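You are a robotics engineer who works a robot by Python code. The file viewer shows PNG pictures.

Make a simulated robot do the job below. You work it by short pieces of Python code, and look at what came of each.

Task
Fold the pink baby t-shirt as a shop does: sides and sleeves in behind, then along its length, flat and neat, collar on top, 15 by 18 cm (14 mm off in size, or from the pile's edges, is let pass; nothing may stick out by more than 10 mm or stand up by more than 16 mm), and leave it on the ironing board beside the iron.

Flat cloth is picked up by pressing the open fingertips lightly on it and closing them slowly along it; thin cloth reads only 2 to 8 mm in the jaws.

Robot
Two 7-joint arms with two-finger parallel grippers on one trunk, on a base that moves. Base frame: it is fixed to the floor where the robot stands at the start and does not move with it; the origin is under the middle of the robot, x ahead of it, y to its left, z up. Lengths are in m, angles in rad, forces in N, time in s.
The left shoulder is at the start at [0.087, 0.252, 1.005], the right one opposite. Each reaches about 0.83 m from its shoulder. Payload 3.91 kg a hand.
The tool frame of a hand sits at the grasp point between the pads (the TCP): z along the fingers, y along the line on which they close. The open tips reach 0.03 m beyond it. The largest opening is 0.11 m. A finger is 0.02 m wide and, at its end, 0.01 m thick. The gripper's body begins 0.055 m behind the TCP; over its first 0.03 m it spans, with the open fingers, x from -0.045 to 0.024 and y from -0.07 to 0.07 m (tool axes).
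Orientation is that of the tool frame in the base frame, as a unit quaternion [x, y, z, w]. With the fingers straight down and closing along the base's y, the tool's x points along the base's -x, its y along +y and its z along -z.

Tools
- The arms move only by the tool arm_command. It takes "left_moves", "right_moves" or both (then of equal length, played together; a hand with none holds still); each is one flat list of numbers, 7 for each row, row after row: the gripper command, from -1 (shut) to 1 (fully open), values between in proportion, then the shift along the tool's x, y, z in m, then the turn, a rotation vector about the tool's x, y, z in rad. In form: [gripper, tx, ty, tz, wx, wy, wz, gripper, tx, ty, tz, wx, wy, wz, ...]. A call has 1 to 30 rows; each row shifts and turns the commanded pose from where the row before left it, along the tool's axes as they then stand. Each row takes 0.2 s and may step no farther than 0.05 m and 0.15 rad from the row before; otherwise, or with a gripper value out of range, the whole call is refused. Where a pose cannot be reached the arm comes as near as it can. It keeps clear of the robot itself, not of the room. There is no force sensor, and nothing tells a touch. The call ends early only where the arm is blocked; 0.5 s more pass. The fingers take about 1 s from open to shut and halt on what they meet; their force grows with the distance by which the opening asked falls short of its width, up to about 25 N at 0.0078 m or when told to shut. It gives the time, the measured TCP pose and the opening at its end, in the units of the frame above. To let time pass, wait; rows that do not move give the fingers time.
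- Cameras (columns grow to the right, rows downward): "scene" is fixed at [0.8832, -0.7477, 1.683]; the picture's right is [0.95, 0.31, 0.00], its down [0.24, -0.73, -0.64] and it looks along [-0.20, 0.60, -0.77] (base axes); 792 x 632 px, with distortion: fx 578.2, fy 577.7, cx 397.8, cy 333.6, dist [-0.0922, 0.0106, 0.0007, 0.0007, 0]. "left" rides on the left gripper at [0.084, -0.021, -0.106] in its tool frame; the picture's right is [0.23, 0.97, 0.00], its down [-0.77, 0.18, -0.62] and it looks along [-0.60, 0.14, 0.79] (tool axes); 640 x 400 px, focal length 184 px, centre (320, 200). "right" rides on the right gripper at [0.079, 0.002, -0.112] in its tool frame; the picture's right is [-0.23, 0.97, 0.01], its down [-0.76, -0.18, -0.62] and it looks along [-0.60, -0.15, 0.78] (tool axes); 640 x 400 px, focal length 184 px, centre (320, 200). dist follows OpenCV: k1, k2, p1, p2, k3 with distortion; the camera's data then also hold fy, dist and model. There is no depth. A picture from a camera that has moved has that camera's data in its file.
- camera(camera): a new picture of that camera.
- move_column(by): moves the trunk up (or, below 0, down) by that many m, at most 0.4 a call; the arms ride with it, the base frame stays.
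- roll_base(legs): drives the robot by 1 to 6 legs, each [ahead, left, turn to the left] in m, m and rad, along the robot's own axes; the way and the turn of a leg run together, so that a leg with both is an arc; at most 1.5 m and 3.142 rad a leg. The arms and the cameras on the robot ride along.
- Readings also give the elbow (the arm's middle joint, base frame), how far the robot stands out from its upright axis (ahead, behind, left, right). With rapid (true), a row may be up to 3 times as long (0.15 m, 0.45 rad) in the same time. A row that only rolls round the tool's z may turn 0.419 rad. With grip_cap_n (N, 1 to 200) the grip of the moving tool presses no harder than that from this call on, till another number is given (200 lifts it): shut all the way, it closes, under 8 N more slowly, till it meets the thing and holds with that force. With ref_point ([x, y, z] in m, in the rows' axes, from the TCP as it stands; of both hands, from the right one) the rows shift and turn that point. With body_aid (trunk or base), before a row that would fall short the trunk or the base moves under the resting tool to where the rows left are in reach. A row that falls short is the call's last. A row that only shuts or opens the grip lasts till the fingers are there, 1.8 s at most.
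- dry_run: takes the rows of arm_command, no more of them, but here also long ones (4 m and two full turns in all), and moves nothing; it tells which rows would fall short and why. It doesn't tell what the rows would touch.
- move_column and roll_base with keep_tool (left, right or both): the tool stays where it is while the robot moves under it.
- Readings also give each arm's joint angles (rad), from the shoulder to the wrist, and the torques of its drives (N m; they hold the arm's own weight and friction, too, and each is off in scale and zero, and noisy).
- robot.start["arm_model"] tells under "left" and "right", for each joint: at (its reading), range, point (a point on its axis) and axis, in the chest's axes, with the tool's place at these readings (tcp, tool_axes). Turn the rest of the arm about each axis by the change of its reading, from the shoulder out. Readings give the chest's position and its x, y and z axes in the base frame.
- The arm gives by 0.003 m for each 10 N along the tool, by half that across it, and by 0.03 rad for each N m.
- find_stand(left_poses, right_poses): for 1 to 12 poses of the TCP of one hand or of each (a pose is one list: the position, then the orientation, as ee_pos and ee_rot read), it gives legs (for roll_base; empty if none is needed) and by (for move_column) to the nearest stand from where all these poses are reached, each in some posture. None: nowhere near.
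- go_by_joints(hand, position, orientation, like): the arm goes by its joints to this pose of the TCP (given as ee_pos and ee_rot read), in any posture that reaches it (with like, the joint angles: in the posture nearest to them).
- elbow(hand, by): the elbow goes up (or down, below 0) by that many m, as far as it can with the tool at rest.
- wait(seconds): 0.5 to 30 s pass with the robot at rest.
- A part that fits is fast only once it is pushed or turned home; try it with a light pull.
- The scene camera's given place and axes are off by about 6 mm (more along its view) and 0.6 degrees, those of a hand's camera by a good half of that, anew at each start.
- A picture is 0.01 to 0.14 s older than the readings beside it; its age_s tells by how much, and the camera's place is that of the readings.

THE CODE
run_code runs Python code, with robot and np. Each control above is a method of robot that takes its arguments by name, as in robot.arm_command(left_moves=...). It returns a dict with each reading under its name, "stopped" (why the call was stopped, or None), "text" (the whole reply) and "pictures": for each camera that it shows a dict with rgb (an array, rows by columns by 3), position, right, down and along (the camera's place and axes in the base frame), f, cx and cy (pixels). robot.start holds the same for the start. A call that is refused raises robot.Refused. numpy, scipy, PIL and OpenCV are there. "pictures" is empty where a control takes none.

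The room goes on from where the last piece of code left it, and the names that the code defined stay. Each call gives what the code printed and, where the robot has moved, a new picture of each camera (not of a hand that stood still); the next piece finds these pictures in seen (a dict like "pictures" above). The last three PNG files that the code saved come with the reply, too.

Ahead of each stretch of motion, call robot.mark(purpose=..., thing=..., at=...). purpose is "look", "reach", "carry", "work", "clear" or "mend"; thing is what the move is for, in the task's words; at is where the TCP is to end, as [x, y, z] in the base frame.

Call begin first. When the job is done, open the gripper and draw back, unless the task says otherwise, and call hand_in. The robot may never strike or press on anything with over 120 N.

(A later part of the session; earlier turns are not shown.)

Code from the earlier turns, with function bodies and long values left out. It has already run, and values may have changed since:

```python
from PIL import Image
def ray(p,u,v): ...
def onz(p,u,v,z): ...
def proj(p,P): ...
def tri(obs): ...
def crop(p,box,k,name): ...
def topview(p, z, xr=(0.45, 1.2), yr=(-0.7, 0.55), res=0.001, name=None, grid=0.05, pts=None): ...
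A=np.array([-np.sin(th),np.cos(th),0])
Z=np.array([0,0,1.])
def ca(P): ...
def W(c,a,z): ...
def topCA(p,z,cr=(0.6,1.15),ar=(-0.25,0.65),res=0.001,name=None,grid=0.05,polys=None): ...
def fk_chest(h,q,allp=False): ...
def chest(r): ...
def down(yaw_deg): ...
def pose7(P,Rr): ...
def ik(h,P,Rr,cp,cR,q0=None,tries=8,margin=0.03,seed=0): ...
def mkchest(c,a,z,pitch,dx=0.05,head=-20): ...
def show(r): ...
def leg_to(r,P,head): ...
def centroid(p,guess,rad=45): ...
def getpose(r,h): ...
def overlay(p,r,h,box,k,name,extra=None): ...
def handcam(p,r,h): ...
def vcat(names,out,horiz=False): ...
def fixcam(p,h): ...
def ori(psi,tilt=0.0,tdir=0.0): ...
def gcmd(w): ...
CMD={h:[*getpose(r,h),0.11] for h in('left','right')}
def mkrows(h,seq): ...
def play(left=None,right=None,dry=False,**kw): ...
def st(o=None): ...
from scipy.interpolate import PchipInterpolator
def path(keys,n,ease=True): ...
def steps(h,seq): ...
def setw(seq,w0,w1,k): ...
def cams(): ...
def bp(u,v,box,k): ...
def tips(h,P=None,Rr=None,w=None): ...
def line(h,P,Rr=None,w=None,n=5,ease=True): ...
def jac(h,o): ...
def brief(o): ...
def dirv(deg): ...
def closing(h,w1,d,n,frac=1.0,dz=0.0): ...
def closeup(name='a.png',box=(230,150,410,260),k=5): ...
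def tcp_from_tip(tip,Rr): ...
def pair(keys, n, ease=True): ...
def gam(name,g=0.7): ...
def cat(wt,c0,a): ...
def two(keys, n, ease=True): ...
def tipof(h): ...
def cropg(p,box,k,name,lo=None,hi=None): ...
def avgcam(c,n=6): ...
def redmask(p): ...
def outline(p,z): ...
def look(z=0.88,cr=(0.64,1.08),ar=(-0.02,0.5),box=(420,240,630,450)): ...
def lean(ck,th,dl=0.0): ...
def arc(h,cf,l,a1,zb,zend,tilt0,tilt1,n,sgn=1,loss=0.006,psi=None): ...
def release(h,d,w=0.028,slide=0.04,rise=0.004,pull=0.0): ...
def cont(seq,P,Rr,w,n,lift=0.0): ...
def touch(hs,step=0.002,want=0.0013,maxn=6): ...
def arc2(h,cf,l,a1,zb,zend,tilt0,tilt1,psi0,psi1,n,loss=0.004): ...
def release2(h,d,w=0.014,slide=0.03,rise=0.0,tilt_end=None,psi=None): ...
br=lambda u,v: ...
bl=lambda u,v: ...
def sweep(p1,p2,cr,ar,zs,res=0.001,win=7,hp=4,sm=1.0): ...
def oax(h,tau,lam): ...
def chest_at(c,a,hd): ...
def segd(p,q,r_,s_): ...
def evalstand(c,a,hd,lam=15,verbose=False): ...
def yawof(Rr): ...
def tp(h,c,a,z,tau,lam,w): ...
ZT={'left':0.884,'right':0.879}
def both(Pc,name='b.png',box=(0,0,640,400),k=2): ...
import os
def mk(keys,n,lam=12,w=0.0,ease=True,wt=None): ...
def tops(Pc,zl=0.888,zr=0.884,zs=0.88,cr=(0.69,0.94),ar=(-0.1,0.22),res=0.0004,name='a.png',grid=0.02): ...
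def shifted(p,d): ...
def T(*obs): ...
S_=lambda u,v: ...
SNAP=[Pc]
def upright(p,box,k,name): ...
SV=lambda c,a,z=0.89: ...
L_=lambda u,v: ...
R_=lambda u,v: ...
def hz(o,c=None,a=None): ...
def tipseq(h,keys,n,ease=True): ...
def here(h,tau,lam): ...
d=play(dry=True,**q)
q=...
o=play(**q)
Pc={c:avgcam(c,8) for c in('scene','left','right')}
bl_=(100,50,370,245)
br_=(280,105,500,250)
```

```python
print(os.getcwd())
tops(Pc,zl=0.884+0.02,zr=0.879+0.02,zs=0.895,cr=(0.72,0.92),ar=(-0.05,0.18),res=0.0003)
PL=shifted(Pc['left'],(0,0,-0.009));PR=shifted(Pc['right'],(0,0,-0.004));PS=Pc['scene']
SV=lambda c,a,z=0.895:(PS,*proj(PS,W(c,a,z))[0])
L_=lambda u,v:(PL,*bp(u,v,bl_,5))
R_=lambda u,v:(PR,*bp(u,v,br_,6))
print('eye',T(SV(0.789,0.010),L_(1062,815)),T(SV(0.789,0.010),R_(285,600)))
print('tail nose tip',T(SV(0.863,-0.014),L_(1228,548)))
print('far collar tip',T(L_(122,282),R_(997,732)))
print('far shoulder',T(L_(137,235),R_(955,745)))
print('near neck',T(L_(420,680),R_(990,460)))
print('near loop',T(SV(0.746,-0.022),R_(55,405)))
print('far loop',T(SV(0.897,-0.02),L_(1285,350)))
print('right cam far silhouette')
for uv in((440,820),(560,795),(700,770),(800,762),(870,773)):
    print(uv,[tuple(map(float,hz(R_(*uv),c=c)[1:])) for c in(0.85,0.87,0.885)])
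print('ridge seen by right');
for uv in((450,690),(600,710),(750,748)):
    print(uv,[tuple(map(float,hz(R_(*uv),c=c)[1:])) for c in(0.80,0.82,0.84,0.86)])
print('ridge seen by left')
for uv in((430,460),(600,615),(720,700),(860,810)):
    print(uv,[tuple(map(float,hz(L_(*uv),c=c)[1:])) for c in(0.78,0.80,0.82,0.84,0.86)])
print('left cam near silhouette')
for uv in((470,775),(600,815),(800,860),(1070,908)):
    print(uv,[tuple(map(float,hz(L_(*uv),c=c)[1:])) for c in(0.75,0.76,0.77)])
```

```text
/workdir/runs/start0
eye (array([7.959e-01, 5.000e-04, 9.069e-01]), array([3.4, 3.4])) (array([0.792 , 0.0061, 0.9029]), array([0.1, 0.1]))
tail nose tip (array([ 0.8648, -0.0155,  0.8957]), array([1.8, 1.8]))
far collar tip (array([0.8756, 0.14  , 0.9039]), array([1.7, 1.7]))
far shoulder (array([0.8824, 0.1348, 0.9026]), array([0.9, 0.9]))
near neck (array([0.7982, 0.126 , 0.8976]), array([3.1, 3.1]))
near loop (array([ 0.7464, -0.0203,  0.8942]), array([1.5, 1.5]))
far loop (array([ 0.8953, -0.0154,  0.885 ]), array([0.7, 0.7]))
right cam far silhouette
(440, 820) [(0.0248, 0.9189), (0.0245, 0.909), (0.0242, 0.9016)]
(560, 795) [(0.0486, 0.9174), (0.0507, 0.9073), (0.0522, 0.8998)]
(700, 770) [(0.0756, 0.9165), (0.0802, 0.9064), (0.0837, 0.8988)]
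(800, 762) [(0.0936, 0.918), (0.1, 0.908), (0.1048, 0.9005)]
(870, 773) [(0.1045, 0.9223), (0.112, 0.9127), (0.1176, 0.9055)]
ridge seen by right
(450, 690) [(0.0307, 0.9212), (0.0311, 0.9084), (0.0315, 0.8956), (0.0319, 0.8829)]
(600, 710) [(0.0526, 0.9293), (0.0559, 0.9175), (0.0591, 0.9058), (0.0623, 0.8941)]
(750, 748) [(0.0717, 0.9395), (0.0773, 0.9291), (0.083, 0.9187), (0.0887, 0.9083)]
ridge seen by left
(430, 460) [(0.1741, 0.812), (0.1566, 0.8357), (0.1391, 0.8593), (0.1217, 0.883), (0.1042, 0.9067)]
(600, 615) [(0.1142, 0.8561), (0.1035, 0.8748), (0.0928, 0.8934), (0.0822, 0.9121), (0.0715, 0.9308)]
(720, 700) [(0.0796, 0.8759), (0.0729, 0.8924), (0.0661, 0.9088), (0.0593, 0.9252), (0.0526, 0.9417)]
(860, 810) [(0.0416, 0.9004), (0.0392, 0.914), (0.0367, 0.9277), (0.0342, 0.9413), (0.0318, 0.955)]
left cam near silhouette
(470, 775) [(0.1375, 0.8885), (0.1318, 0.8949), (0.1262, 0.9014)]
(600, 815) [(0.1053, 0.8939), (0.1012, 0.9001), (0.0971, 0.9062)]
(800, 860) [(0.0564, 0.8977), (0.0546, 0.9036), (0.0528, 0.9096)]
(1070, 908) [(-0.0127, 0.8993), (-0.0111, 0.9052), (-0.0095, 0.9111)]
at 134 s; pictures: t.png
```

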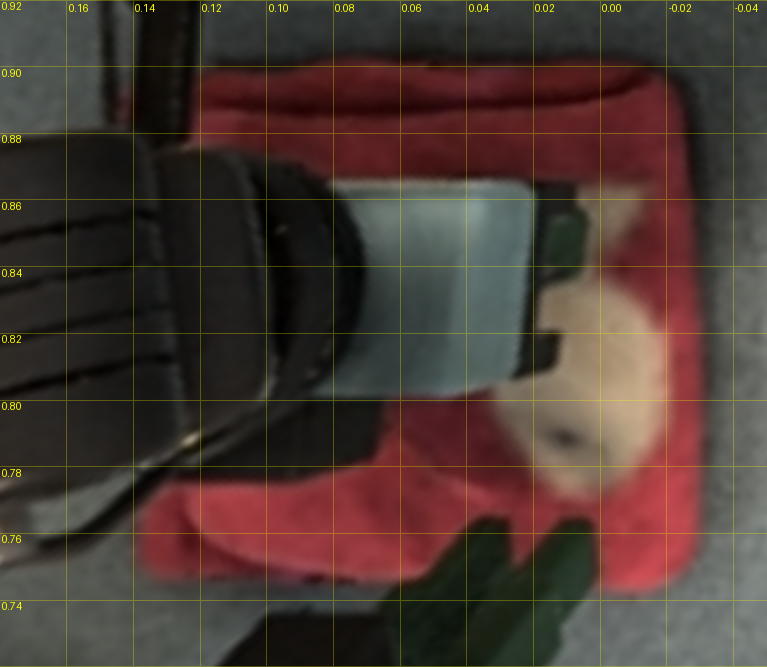

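View /workdir/runs/start0/a.png

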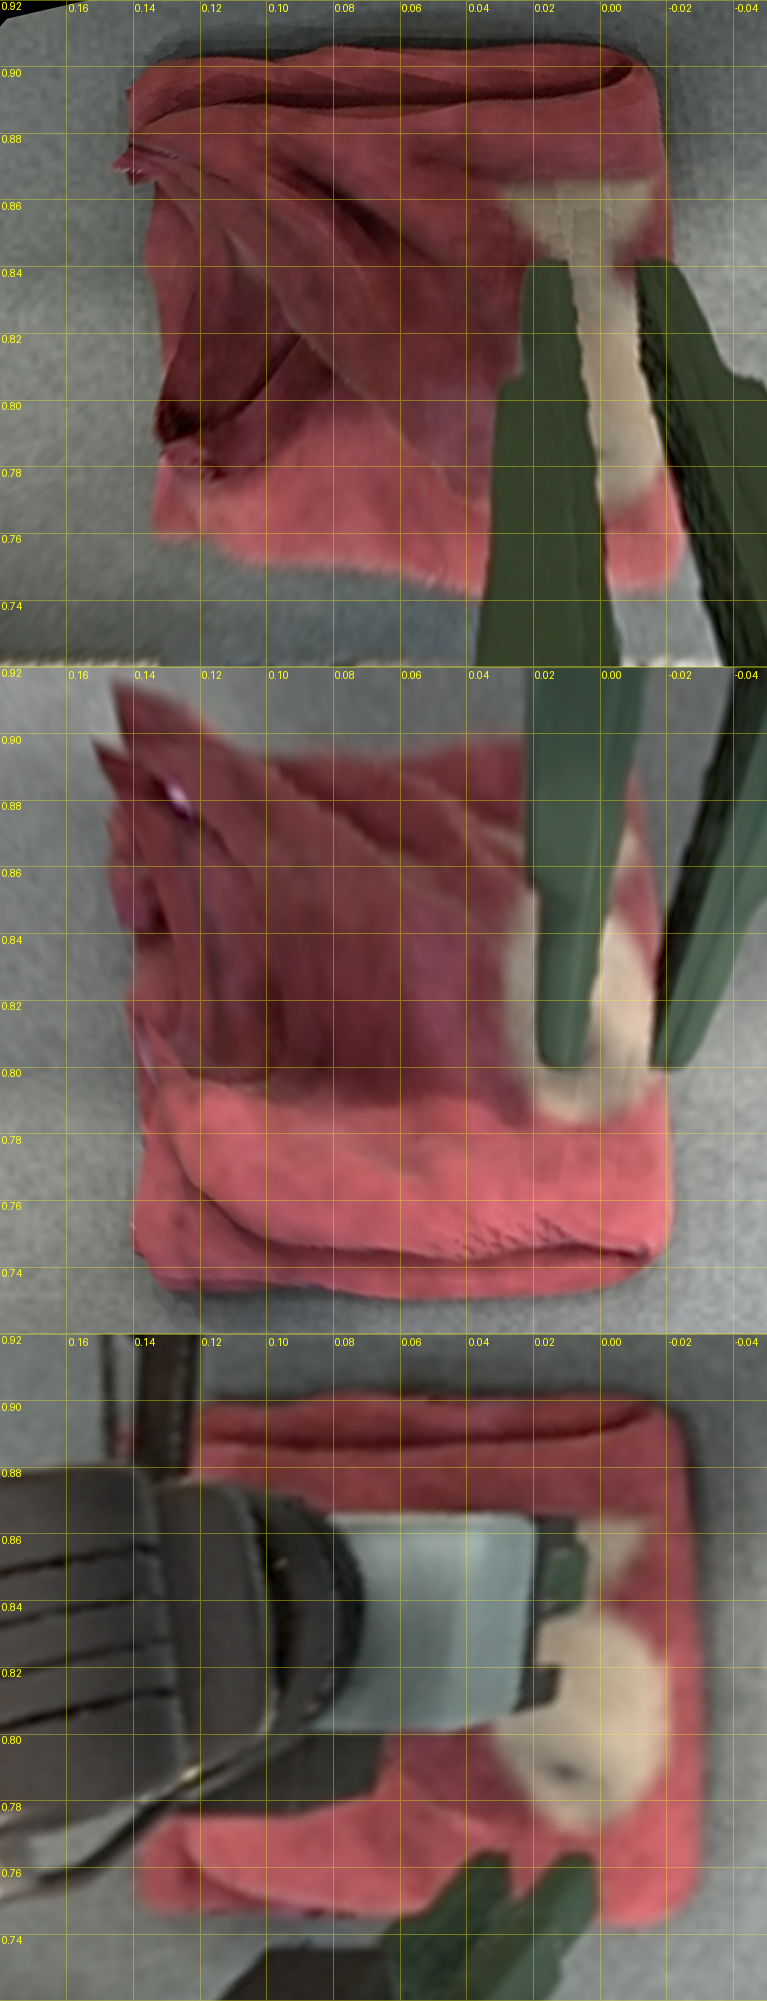

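```python
n=12
ql=tipseq('left',[here('left',0,12),(0.853,0.045,0.056,-20,10,0.006),(0.832,0.062,0.05,-29,6,0.0),(0.818,0.058,0.036,-30,4,0.0),(0.817,0.060,0.026,-30,4,0.0)],n)
r1=tipseq('right',[here('right',0,12),(0.778,-0.003,0.05,12,10,0.008)],4,ease=False)
sv=CMD['right'];CMD['right']=list(r1[-1])
r2=tipseq('right',[here('right',12,10),(0.803,-0.002,0.046,17,6,0.002),(0.811,0.0,0.034,17,4,0.0),(0.812,0.0,0.017,17,4,0.0)],n-4,ease=False)
CMD['right']=sv
q={'left':ql,'right':r1+r2}
print(steps('left',q['left']),steps('right',q['right']))
for (pl,rl,_),(pr,rr,_) in zip(q['left'],q['right']):
    box=np.array([[x,y,z] for x in(-.045,-.01,.024) for y in np.linspace(-.07,.07,8) for z in(-.055,-.085,-.11)])
    Bl=pl+rl.apply(box);Br=pr+rr.apply(box)
    print(round(np.linalg.norm(Bl[:,None]-Br[None],axis=2).min(),3),end=' ')
d=play(dry=True,**q)
```

```text
(np.float64(0.0138), np.float64(0.074)) (np.float64(0.0092), np.float64(0.053))
0.03 0.027 0.024 0.02 0.007 0.013 0.014 0.017 0.014 0.01 0.01 0.01 every row is in reach
at 134 s; pictures: scene
```

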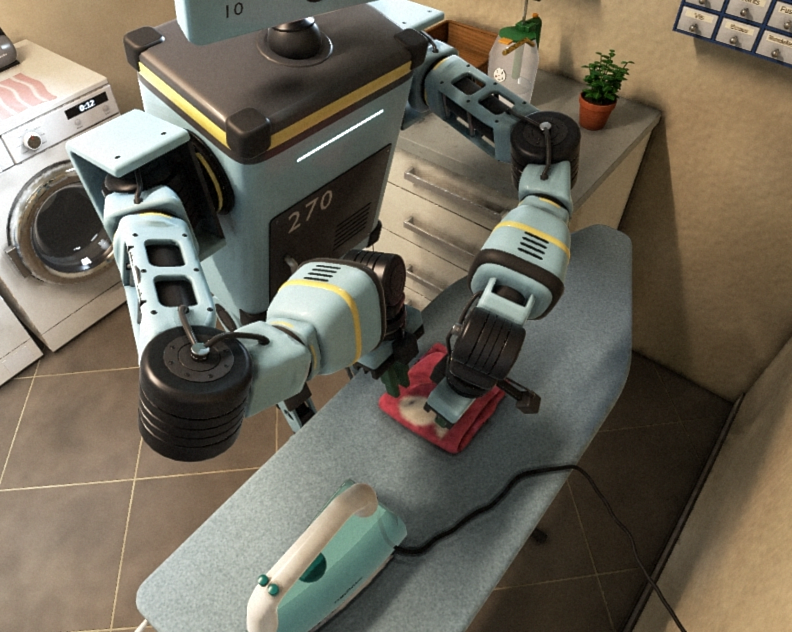

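```python
def gap(q):
    box=np.array([[x,y,z] for x in(-.045,-.03,-.01,.007,.024) for y in np.linspace(-.07,.07,15) for z in(-.055,-.07,-.085,-.11)])
    return [round(float(np.linalg.norm((pl+rl.apply(box))[:,None]-(pr+rr.apply(box))[None],axis=2).min()),3) for (pl,rl,_),(pr,rr,_) in zip(q['left'],q['right'])]
n=12
ql=tipseq('left',[here('left',0,12),(0.856,0.048,0.056,-25,12,0.006),(0.835,0.064,0.05,-36,8,0.0),(0.818,0.060,0.038,-37,5,0.0),(0.817,0.061,0.029,-37,5,0.0)],n)
r1=tipseq('right',[here('right',0,12),(0.777,0.0,0.05,19,11,0.006)],5,ease=False)
sv=CMD['right'];CMD['right']=list(r1[-1])
r2=tipseq('right',[here('right',19,11),(0.803,0.0,0.046,23,7,0.001),(0.811,0.001,0.034,23,5,0.0),(0.812,0.001,0.018,23,5,0.0)],n-5,ease=False)
CMD['right']=sv
q={'left':ql,'right':r1+r2}
print(steps('left',q['left']),steps('right',q['right']));g_=gap(q);print(g_)
d=play(dry=True,**q)
if 'every row is in reach' in d['text'] and min(g_)>0.018:
    robot.mark(purpose='work',thing='pink baby t-shirt',at=[float(x) for x in q['right'][-1][0]-Z*0.004])
    o=play(**q)
    print({h:round((o[h+'_ee_pos'][2]-CMD[h][0][2])*1000,1) for h in ZT})
    # right sinks first and holds; left sinks while easing the slack toward the collar
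    Pr,Rr_,_=CMD['right'];Pl,Rl_,_=CMD['left']
    o=play(right=[(Pr-Z*x,Rr_,0.0) for x in(0.002,0.004,0.004)],left=[(Pl-Z*z_+A*x,Rl_,0.0) for z_,x in((0.003,0.001),(0.006,0.003),(0.008,0.006))])
    print({h:round((o[h+'_ee_pos'][2]-CMD[h][0][2])*1000,1) for h in ZT});st()
    Pc={c:avgcam(c,3) for c in('scene','left','right')}
    cropg(Pc['scene'],(370,330,520,460),8,'b.png')
    both(Pc,'c.png',box=(160,80,480,260),k=4)
```

```text
(np.float64(0.0144), np.float64(0.093)) (np.float64(0.0104), np.float64(0.066))
[0.031, 0.03, 0.028, 0.027, 0.026, 0.015, 0.024, 0.03, 0.028, 0.026, 0.026, 0.028]
every row is in reach
at 134 s; pictures: scene
```

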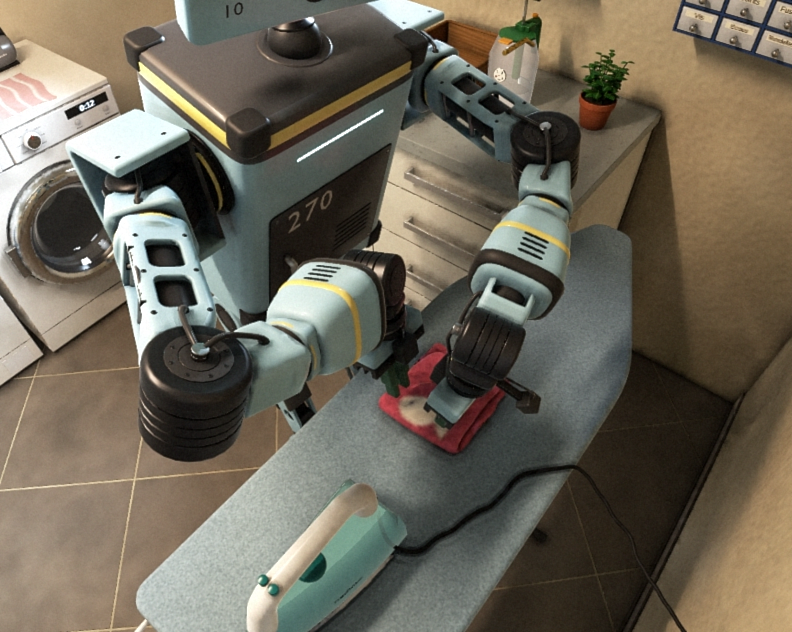

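```python
r1=tipseq('right',[here('right',0,12),(0.779,0.0,0.05,21,11,0.006)],6,ease=False)
sv=CMD['right'];CMD['right']=list(r1[-1])
r2=tipseq('right',[here('right',21,11),(0.803,0.0,0.046,23,7,0.001),(0.811,0.001,0.034,23,5,0.0),(0.812,0.001,0.018,23,5,0.0)],n-6,ease=False)
CMD['right']=sv
q={'left':ql,'right':r1+r2}
g_=gap(q);print(g_)
d=play(dry=True,**q)
if 'every row is in reach' in d['text'] and min(g_)>0.018:
    robot.mark(purpose='work',thing='pink baby t-shirt',at=[float(x) for x in q['right'][-1][0]-Z*0.004])
    o=play(**q)
    print({h:round((o[h+'_ee_pos'][2]-CMD[h][0][2])*1000,1) for h in ZT})
    Pr,Rr_,_=CMD['right'];Pl,Rl_,_=CMD['left']
    o=play(right=[(Pr-Z*x,Rr_,0.0) for x in(0.002,0.004,0.004)],left=[(Pl-Z*z_+A*x,Rl_,0.0) for z_,x in((0.003,0.001),(0.006,0.003),(0.008,0.006))])
    print({h:round((o[h+'_ee_pos'][2]-CMD[h][0][2])*1000,1) for h in ZT});st()
    Pc={c:avgcam(c,3) for c in('scene','left','right')}
    cropg(Pc['scene'],(370,330,520,460),8,'b.png')
    both(Pc,'c.png',box=(160,80,480,260),k=4)
```

```text
[0.031, 0.029, 0.028, 0.026, 0.025, 0.024, 0.025, 0.03, 0.027, 0.025, 0.026, 0.028]
every row is in reach
{'left': np.float64(0.1), 'right': np.float64(0.1)}
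{'left': np.float64(-0.3), 'right': np.float64(0.7)}
left ca [0.8201 0.0851 0.9286] err mm [ 0.5  0.2 -0.3] rot err [ 0.   0.4 -0.1] w 0.0 
   q [1.642, 0.478, -1.827, 1.897, -1.632, 0.675, 1.363] tau [16.9, -1.4, 7.3, 3.21, 0.18, -0.43, 0.09] elb [0.7916 0.4914 1.1671]
right ca [ 0.8092 -0.0108  0.9212] err mm [-0.2 -0.1  0.7] rot err [-0.1 -0.1 -0.1] w 0.0 
   q [1.796, 0.805, -2.0, 2.161, -1.868, 0.805, -1.74] tau [13.96, 0.35, 7.31, 1.81, 0.03, -0.42, 0.08] elb [ 0.7082 -0.3583  1.2109]
t 138.1 chest [0.4563 0.1238 1.2351]
scene noise between 2.2650056738268765
left noise between 5.6814765625
right noise between 7.168354166666667
at 138 s; pictures: scene, right, left, b.png, c.png
```

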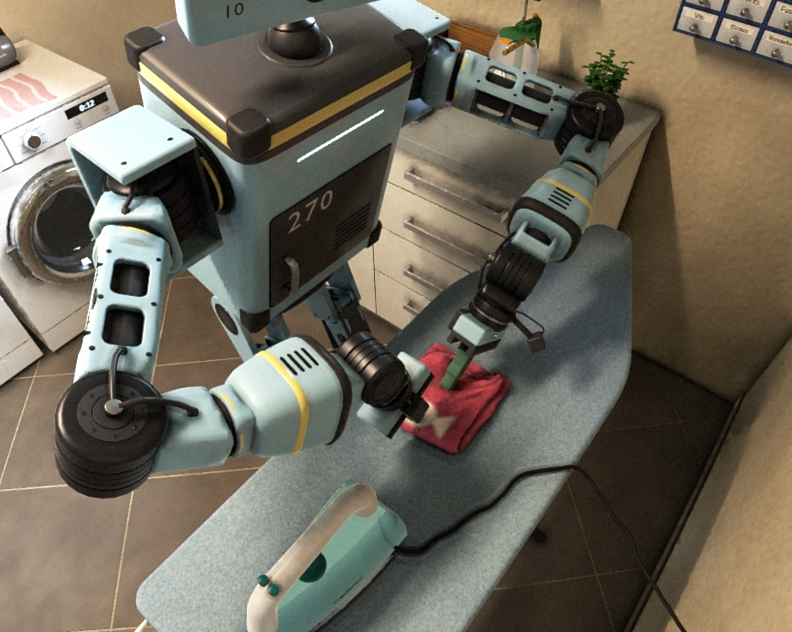

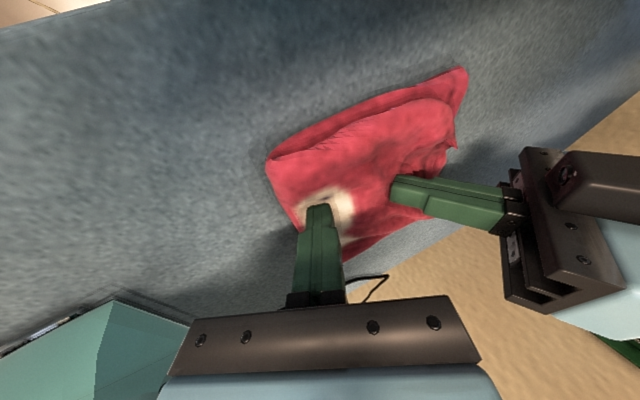

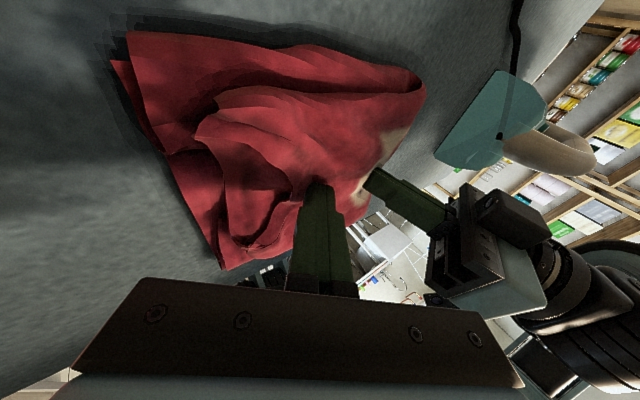

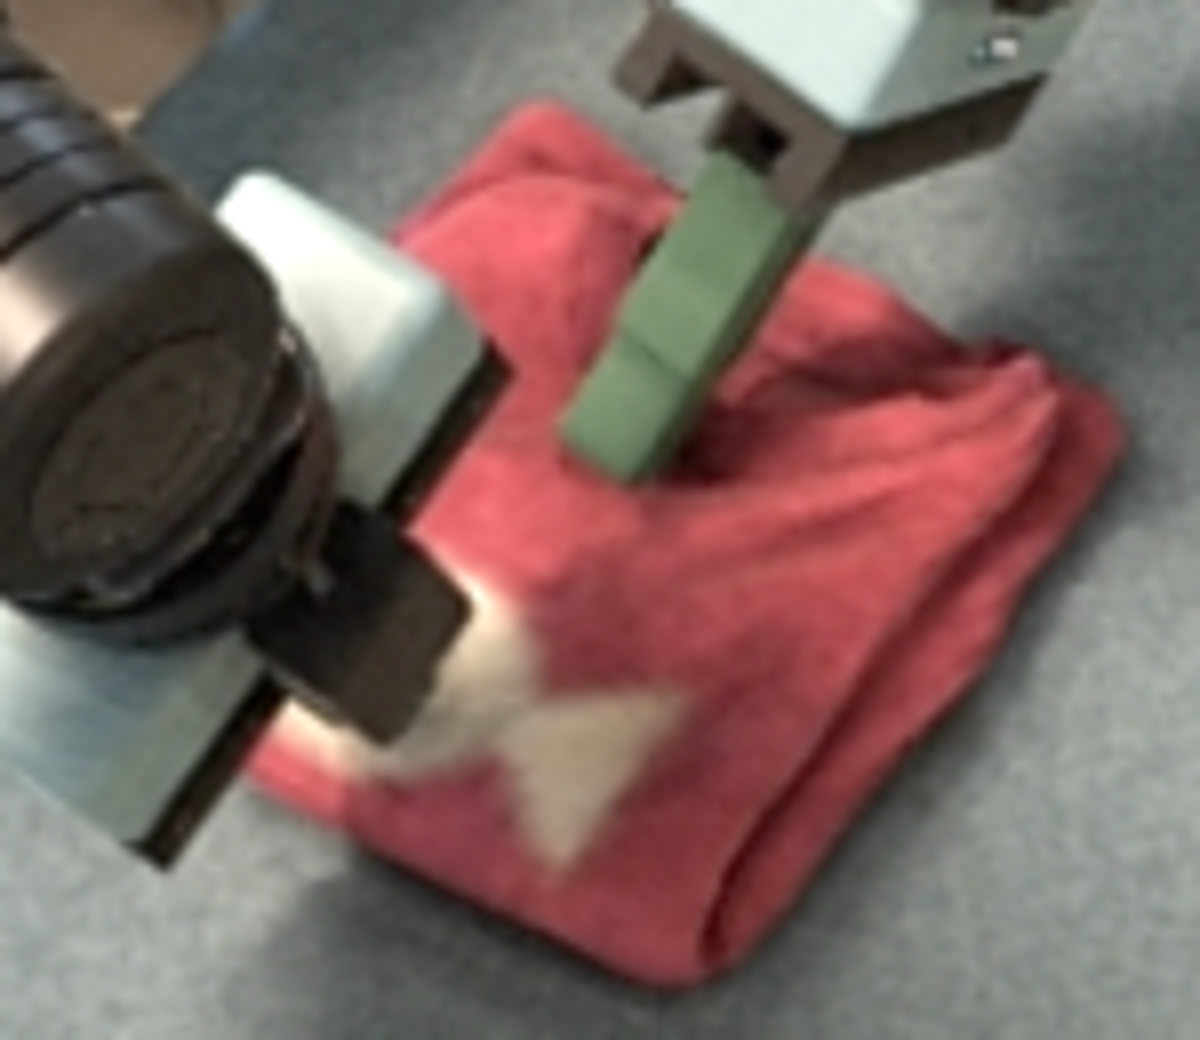

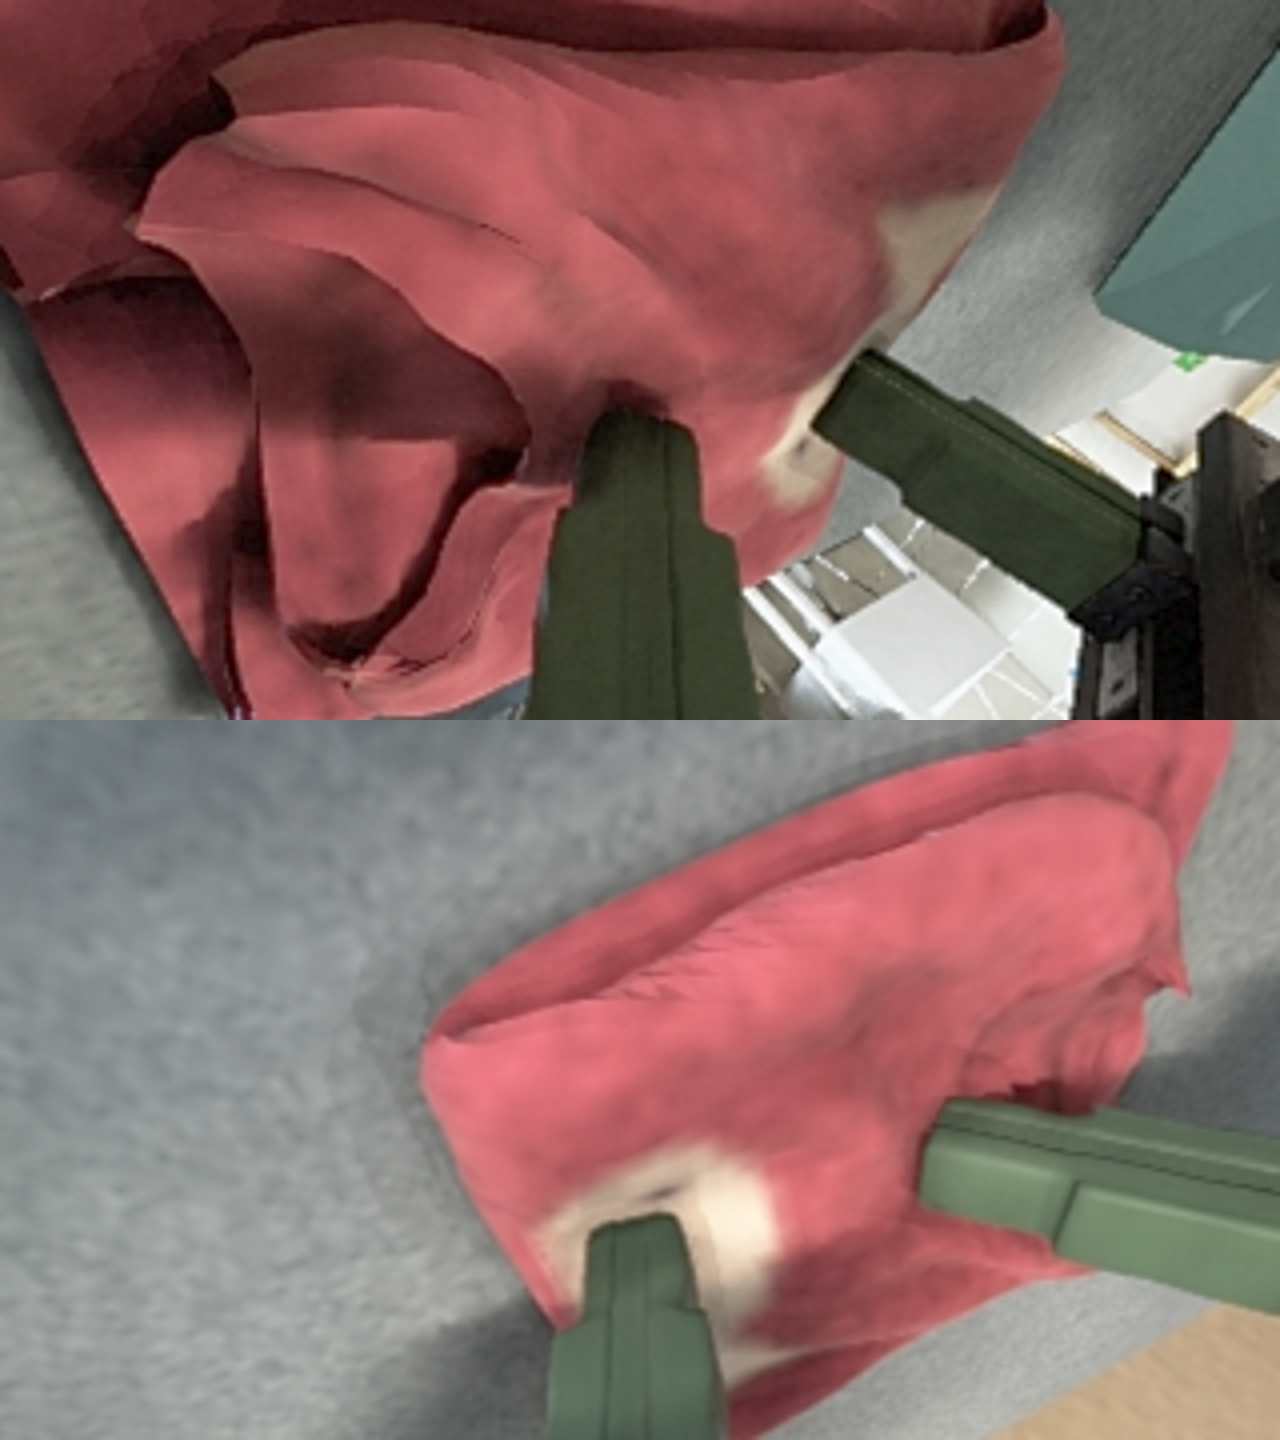

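```python
n=13
ql=tipseq('left',[here('left',-37,5),(0.820,0.069,0.045,-36,6,0.0),(0.856,0.095,0.06,-26,11,0.006),(0.868,0.112,0.05,-10,12,0.01),(0.869,0.113,0.032,-5,12,0.01),(0.870,0.115,0.015,-5,12,0.01)],n)
qr=tipseq('right',[here('right',23,5),(0.808,0.001,0.04,22,7,0.0),(0.778,0.03,0.052,14,12,0.006),(0.776,0.09,0.048,2,12,0.01),(0.776,0.103,0.032,-2,12,0.01),(0.775,0.106,0.015,-2,12,0.01)],n)
q={'left':ql,'right':qr}
g_=gap(q);print(g_,steps('left',ql),steps('right',qr))
d=play(dry=True,**q)
if 'every row is in reach' in d['text'] and min(g_)>0.018:
    robot.mark(purpose='work',thing='collar of the pink baby t-shirt',at=[float(x) for x in q['right'][-1][0]-Z*0.005])
    o=play(**q)
    print({h:round((o[h+'_ee_pos'][2]-CMD[h][0][2])*1000,1) for h in ZT})
    o=play(**{h:[(CMD[h][0]-Z*x+A*x*0.2,CMD[h][1],0.01) for x in(0.003,0.0055,0.0055)] for h in ZT})
    print({h:round((o[h+'_ee_pos'][2]-CMD[h][0][2])*1000,1) for h in ZT});st()
    Pc={c:avgcam(c,3) for c in('scene','left','right')}
    cropg(Pc['scene'],(370,330,520,460),8,'b.png')
    both(Pc,'c.png',box=(160,90,520,260),k=4)
```

```text
[0.031, 0.03, 0.029, 0.02, 0.009, 0.016, 0.026, 0.034, 0.039, 0.04, 0.041, 0.041, 0.043] (np.float64(0.0147), np.float64(0.143)) (np.float64(0.0205), np.float64(0.067))
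every row is in reach
at 138 s; pictures: scene
```

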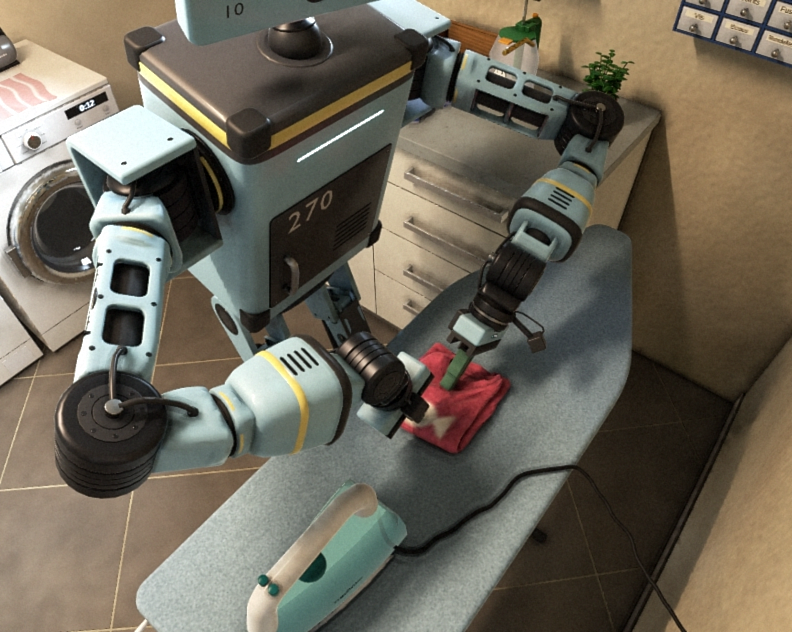

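```python
def tipT(h,keys,T,n):
    f=PchipInterpolator(np.array(T,float)/T[-1],np.array(keys,float));u=np.arange(1,n+1)/n
    return [tp(h,c,a,ZT[h]+z,t,l,w) for c,a,z,t,l,w in f(u)]
n=14;T_=[0,2.2,5,8.5,11.5,14]
ql=tipT('left',[here('left',-37,5),(0.820,0.069,0.045,-37,6,0.0),(0.856,0.085,0.06,-33,11,0.004),(0.868,0.108,0.055,-16,12,0.01),(0.869,0.113,0.032,-6,12,0.01),(0.870,0.115,0.015,-5,12,0.01)],T_,n)
qr=tipT('right',[here('right',23,5),(0.808,0.001,0.037,23,7,0.0),(0.778,0.014,0.05,20,12,0.004),(0.776,0.078,0.05,6,12,0.01),(0.776,0.102,0.033,-1,12,0.01),(0.775,0.106,0.015,-2,12,0.01)],T_,n)
q={'left':ql,'right':qr}
g_=gap(q);print(g_,steps('left',ql),steps('right',qr))
d=play(dry=True,**q)
if 'every row is in reach' in d['text'] and min(g_)>0.018:
    robot.mark(purpose='work',thing='collar of the pink baby t-shirt',at=[float(x) for x in q['right'][-1][0]-Z*0.005])
    o=play(**q)
    print({h:round((o[h+'_ee_pos'][2]-CMD[h][0][2])*1000,1) for h in ZT})
    o=play(**{h:[(CMD[h][0]-Z*x+A*x*0.2,CMD[h][1],0.01) for x in(0.003,0.0055,0.0055)] for h in ZT})
    print({h:round((o[h+'_ee_pos'][2]-CMD[h][0][2])*1000,1) for h in ZT});st()
    Pc={c:avgcam(c,3) for c in('scene','left','right')}
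    cropg(Pc['scene'],(370,330,520,460),8,'b.png')
    both(Pc,'c.png',box=(140,90,500,260),k=4)
```

```text
[0.033, 0.035, 0.037, 0.039, 0.042, 0.036, 0.037, 0.039, 0.04, 0.04, 0.04, 0.041, 0.042, 0.043] (np.float64(0.0198), np.float64(0.097)) (np.float64(0.0243), np.float64(0.081))
every row is in reach
{'left': np.float64(-0.3), 'right': np.float64(0.3)}
{'left': np.float64(0.7), 'right': np.float64(0.7)}
left ca [0.876  0.1184 0.9234] err mm [-0.2 -0.3  0.7] rot err [-0.3  0.2 -0.1] w 0.0088 
   q [1.792, 0.223, -1.901, 1.506, -1.335, 1.206, 1.23] tau [18.05, -0.26, 5.91, 0.72, 0.15, 0.24, 0.01] elb [0.8163 0.4088 1.21  ]
right ca [0.7683 0.1074 0.9185] err mm [-0.5 -0.7  0.7] rot err [-0.3  0.1  0.1] w 0.0084 
   q [1.808, 0.157, -1.969, 2.068, -1.976, 1.342, -1.18] tau [15.24, 0.26, 7.59, 0.8, -0.16, 0.02, 0.11] elb [ 0.7976 -0.1653  1.213 ]
t 142.1 chest [0.4561 0.1237 1.235 ]
scene noise between 2.2592679165068406
left noise between 11.04803125
right noise between 1.5984270833333334
at 142 s; pictures: scene, right, left, b.png, c.png
```

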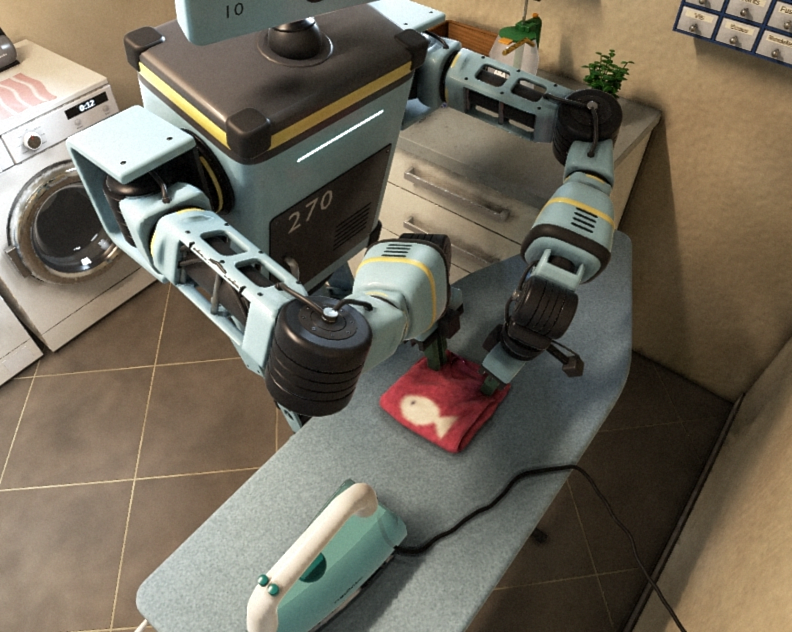

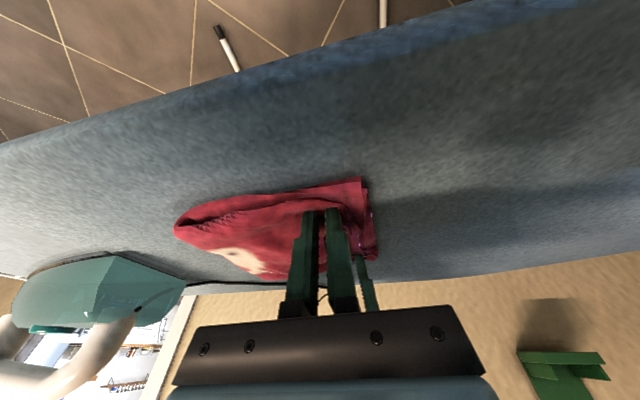

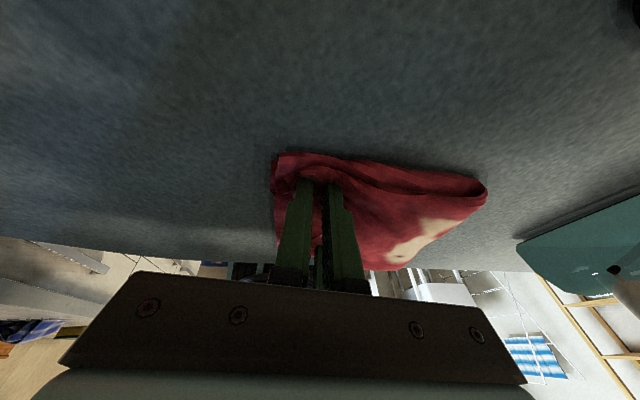

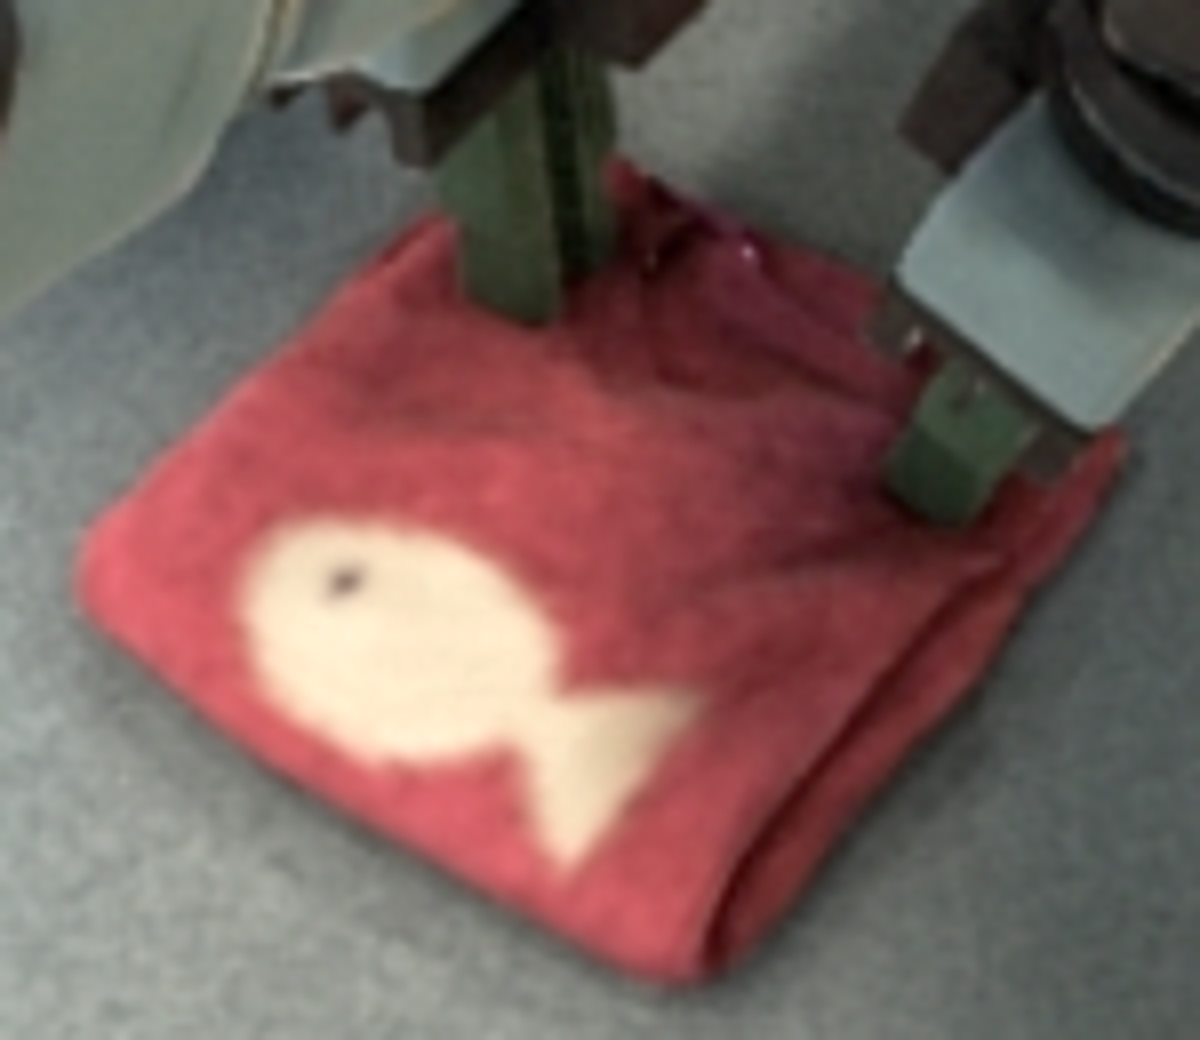

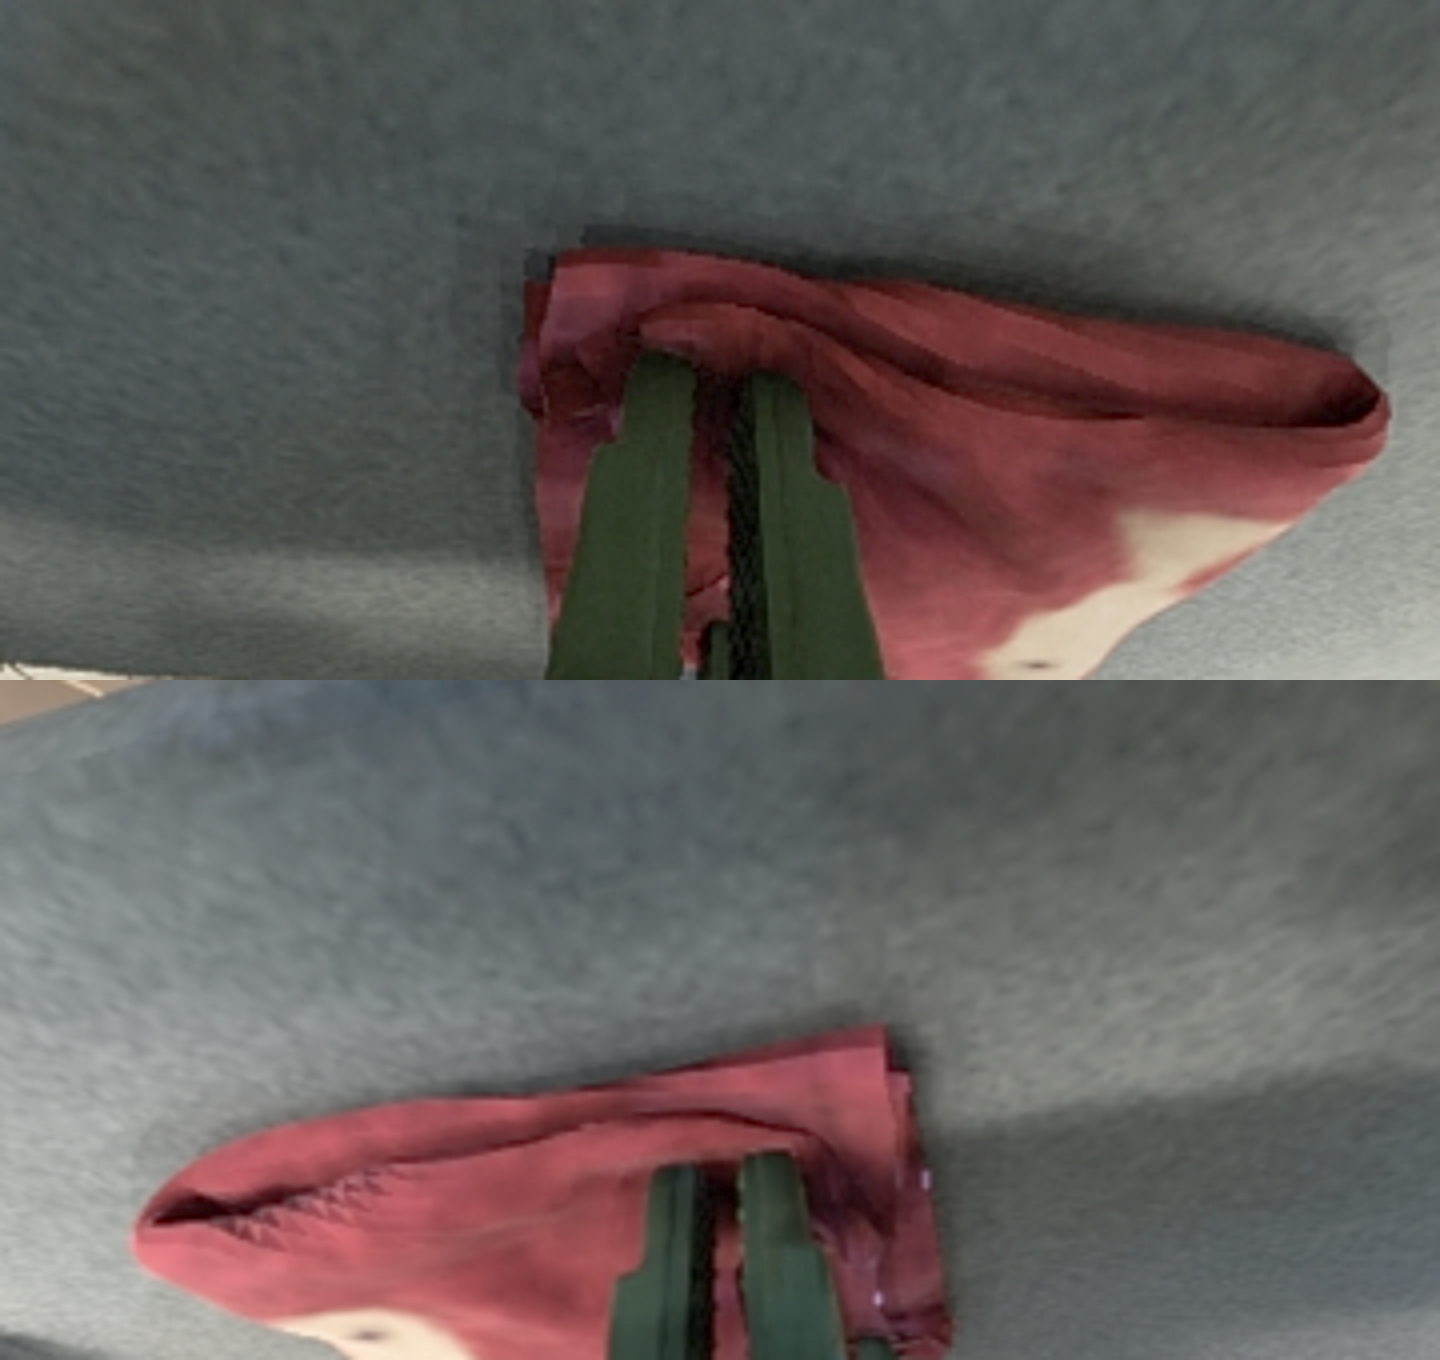

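```python
n=9;T_=[0,1.5,4,9]
q={'left':tipT('left',[here('left',-5,12),(0.870,0.116,0.017,-5,12,0.01),(0.873,0.121,0.045,-8,12,0.012),(0.895,0.19,0.06,-20,12,0.05)],T_,n),
   'right':tipT('right',[here('right',-2,12),(0.775,0.107,0.017,-2,12,0.01),(0.773,0.112,0.045,-5,12,0.012),(0.75,0.185,0.06,-18,12,0.05)],T_,n)}
d=play(dry=True,**q)
if 'every row is in reach' in d['text']:
    robot.mark(purpose='clear',thing='pink baby t-shirt',at=[float(x) for x in q['right'][-1][0]])
    o=play(**q);st()
    Pc={c:avgcam(c,8) for c in('scene','left','right')};SNAP.append(Pc)
    topCA(Pc['scene'],0.89,cr=(0.71,0.92),ar=(-0.05,0.18),res=0.0002,name='a.png',grid=0.02)
    Image.open('a.png').convert('RGB').point(lambda v:255*(v/255)**0.75).save('a.png')
    both(Pc,'c.png',box=(150,100,500,280),k=4)
```

```text
every row is in reach
left ca [0.9013 0.2004 0.9714] err mm [ 0.1  0.3 -0.2] rot err [-0.2  0.2 -0.3] w 0.0499 
   q [1.803, 0.576, -1.792, 1.655, -1.229, 1.14, 0.956] tau [18.72, -1.31, 7.8, 1.71, 0.43, -0.02, 0.12] elb [0.7851 0.5208 1.2169]
right ca [0.7437 0.195  0.967 ] err mm [-0.1  0.9  0.1] rot err [-0.   0.3 -0.1] w 0.0504 
   q [1.887, -0.253, -1.873, 1.744, -1.639, 1.616, -1.213] tau [14.36, 1.66, 8.2, 0.14, -0.16, 0.26, 0.09] elb [ 0.7853 -0.0292  1.2413]
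t 144.4 chest [0.4563 0.124  1.235 ]
scene noise between 2.265339310829817
left noise between 2.9493046875
right noise between 1.5998567708333333
at 144 s; pictures: scene, right, left, a.png, c.png
```

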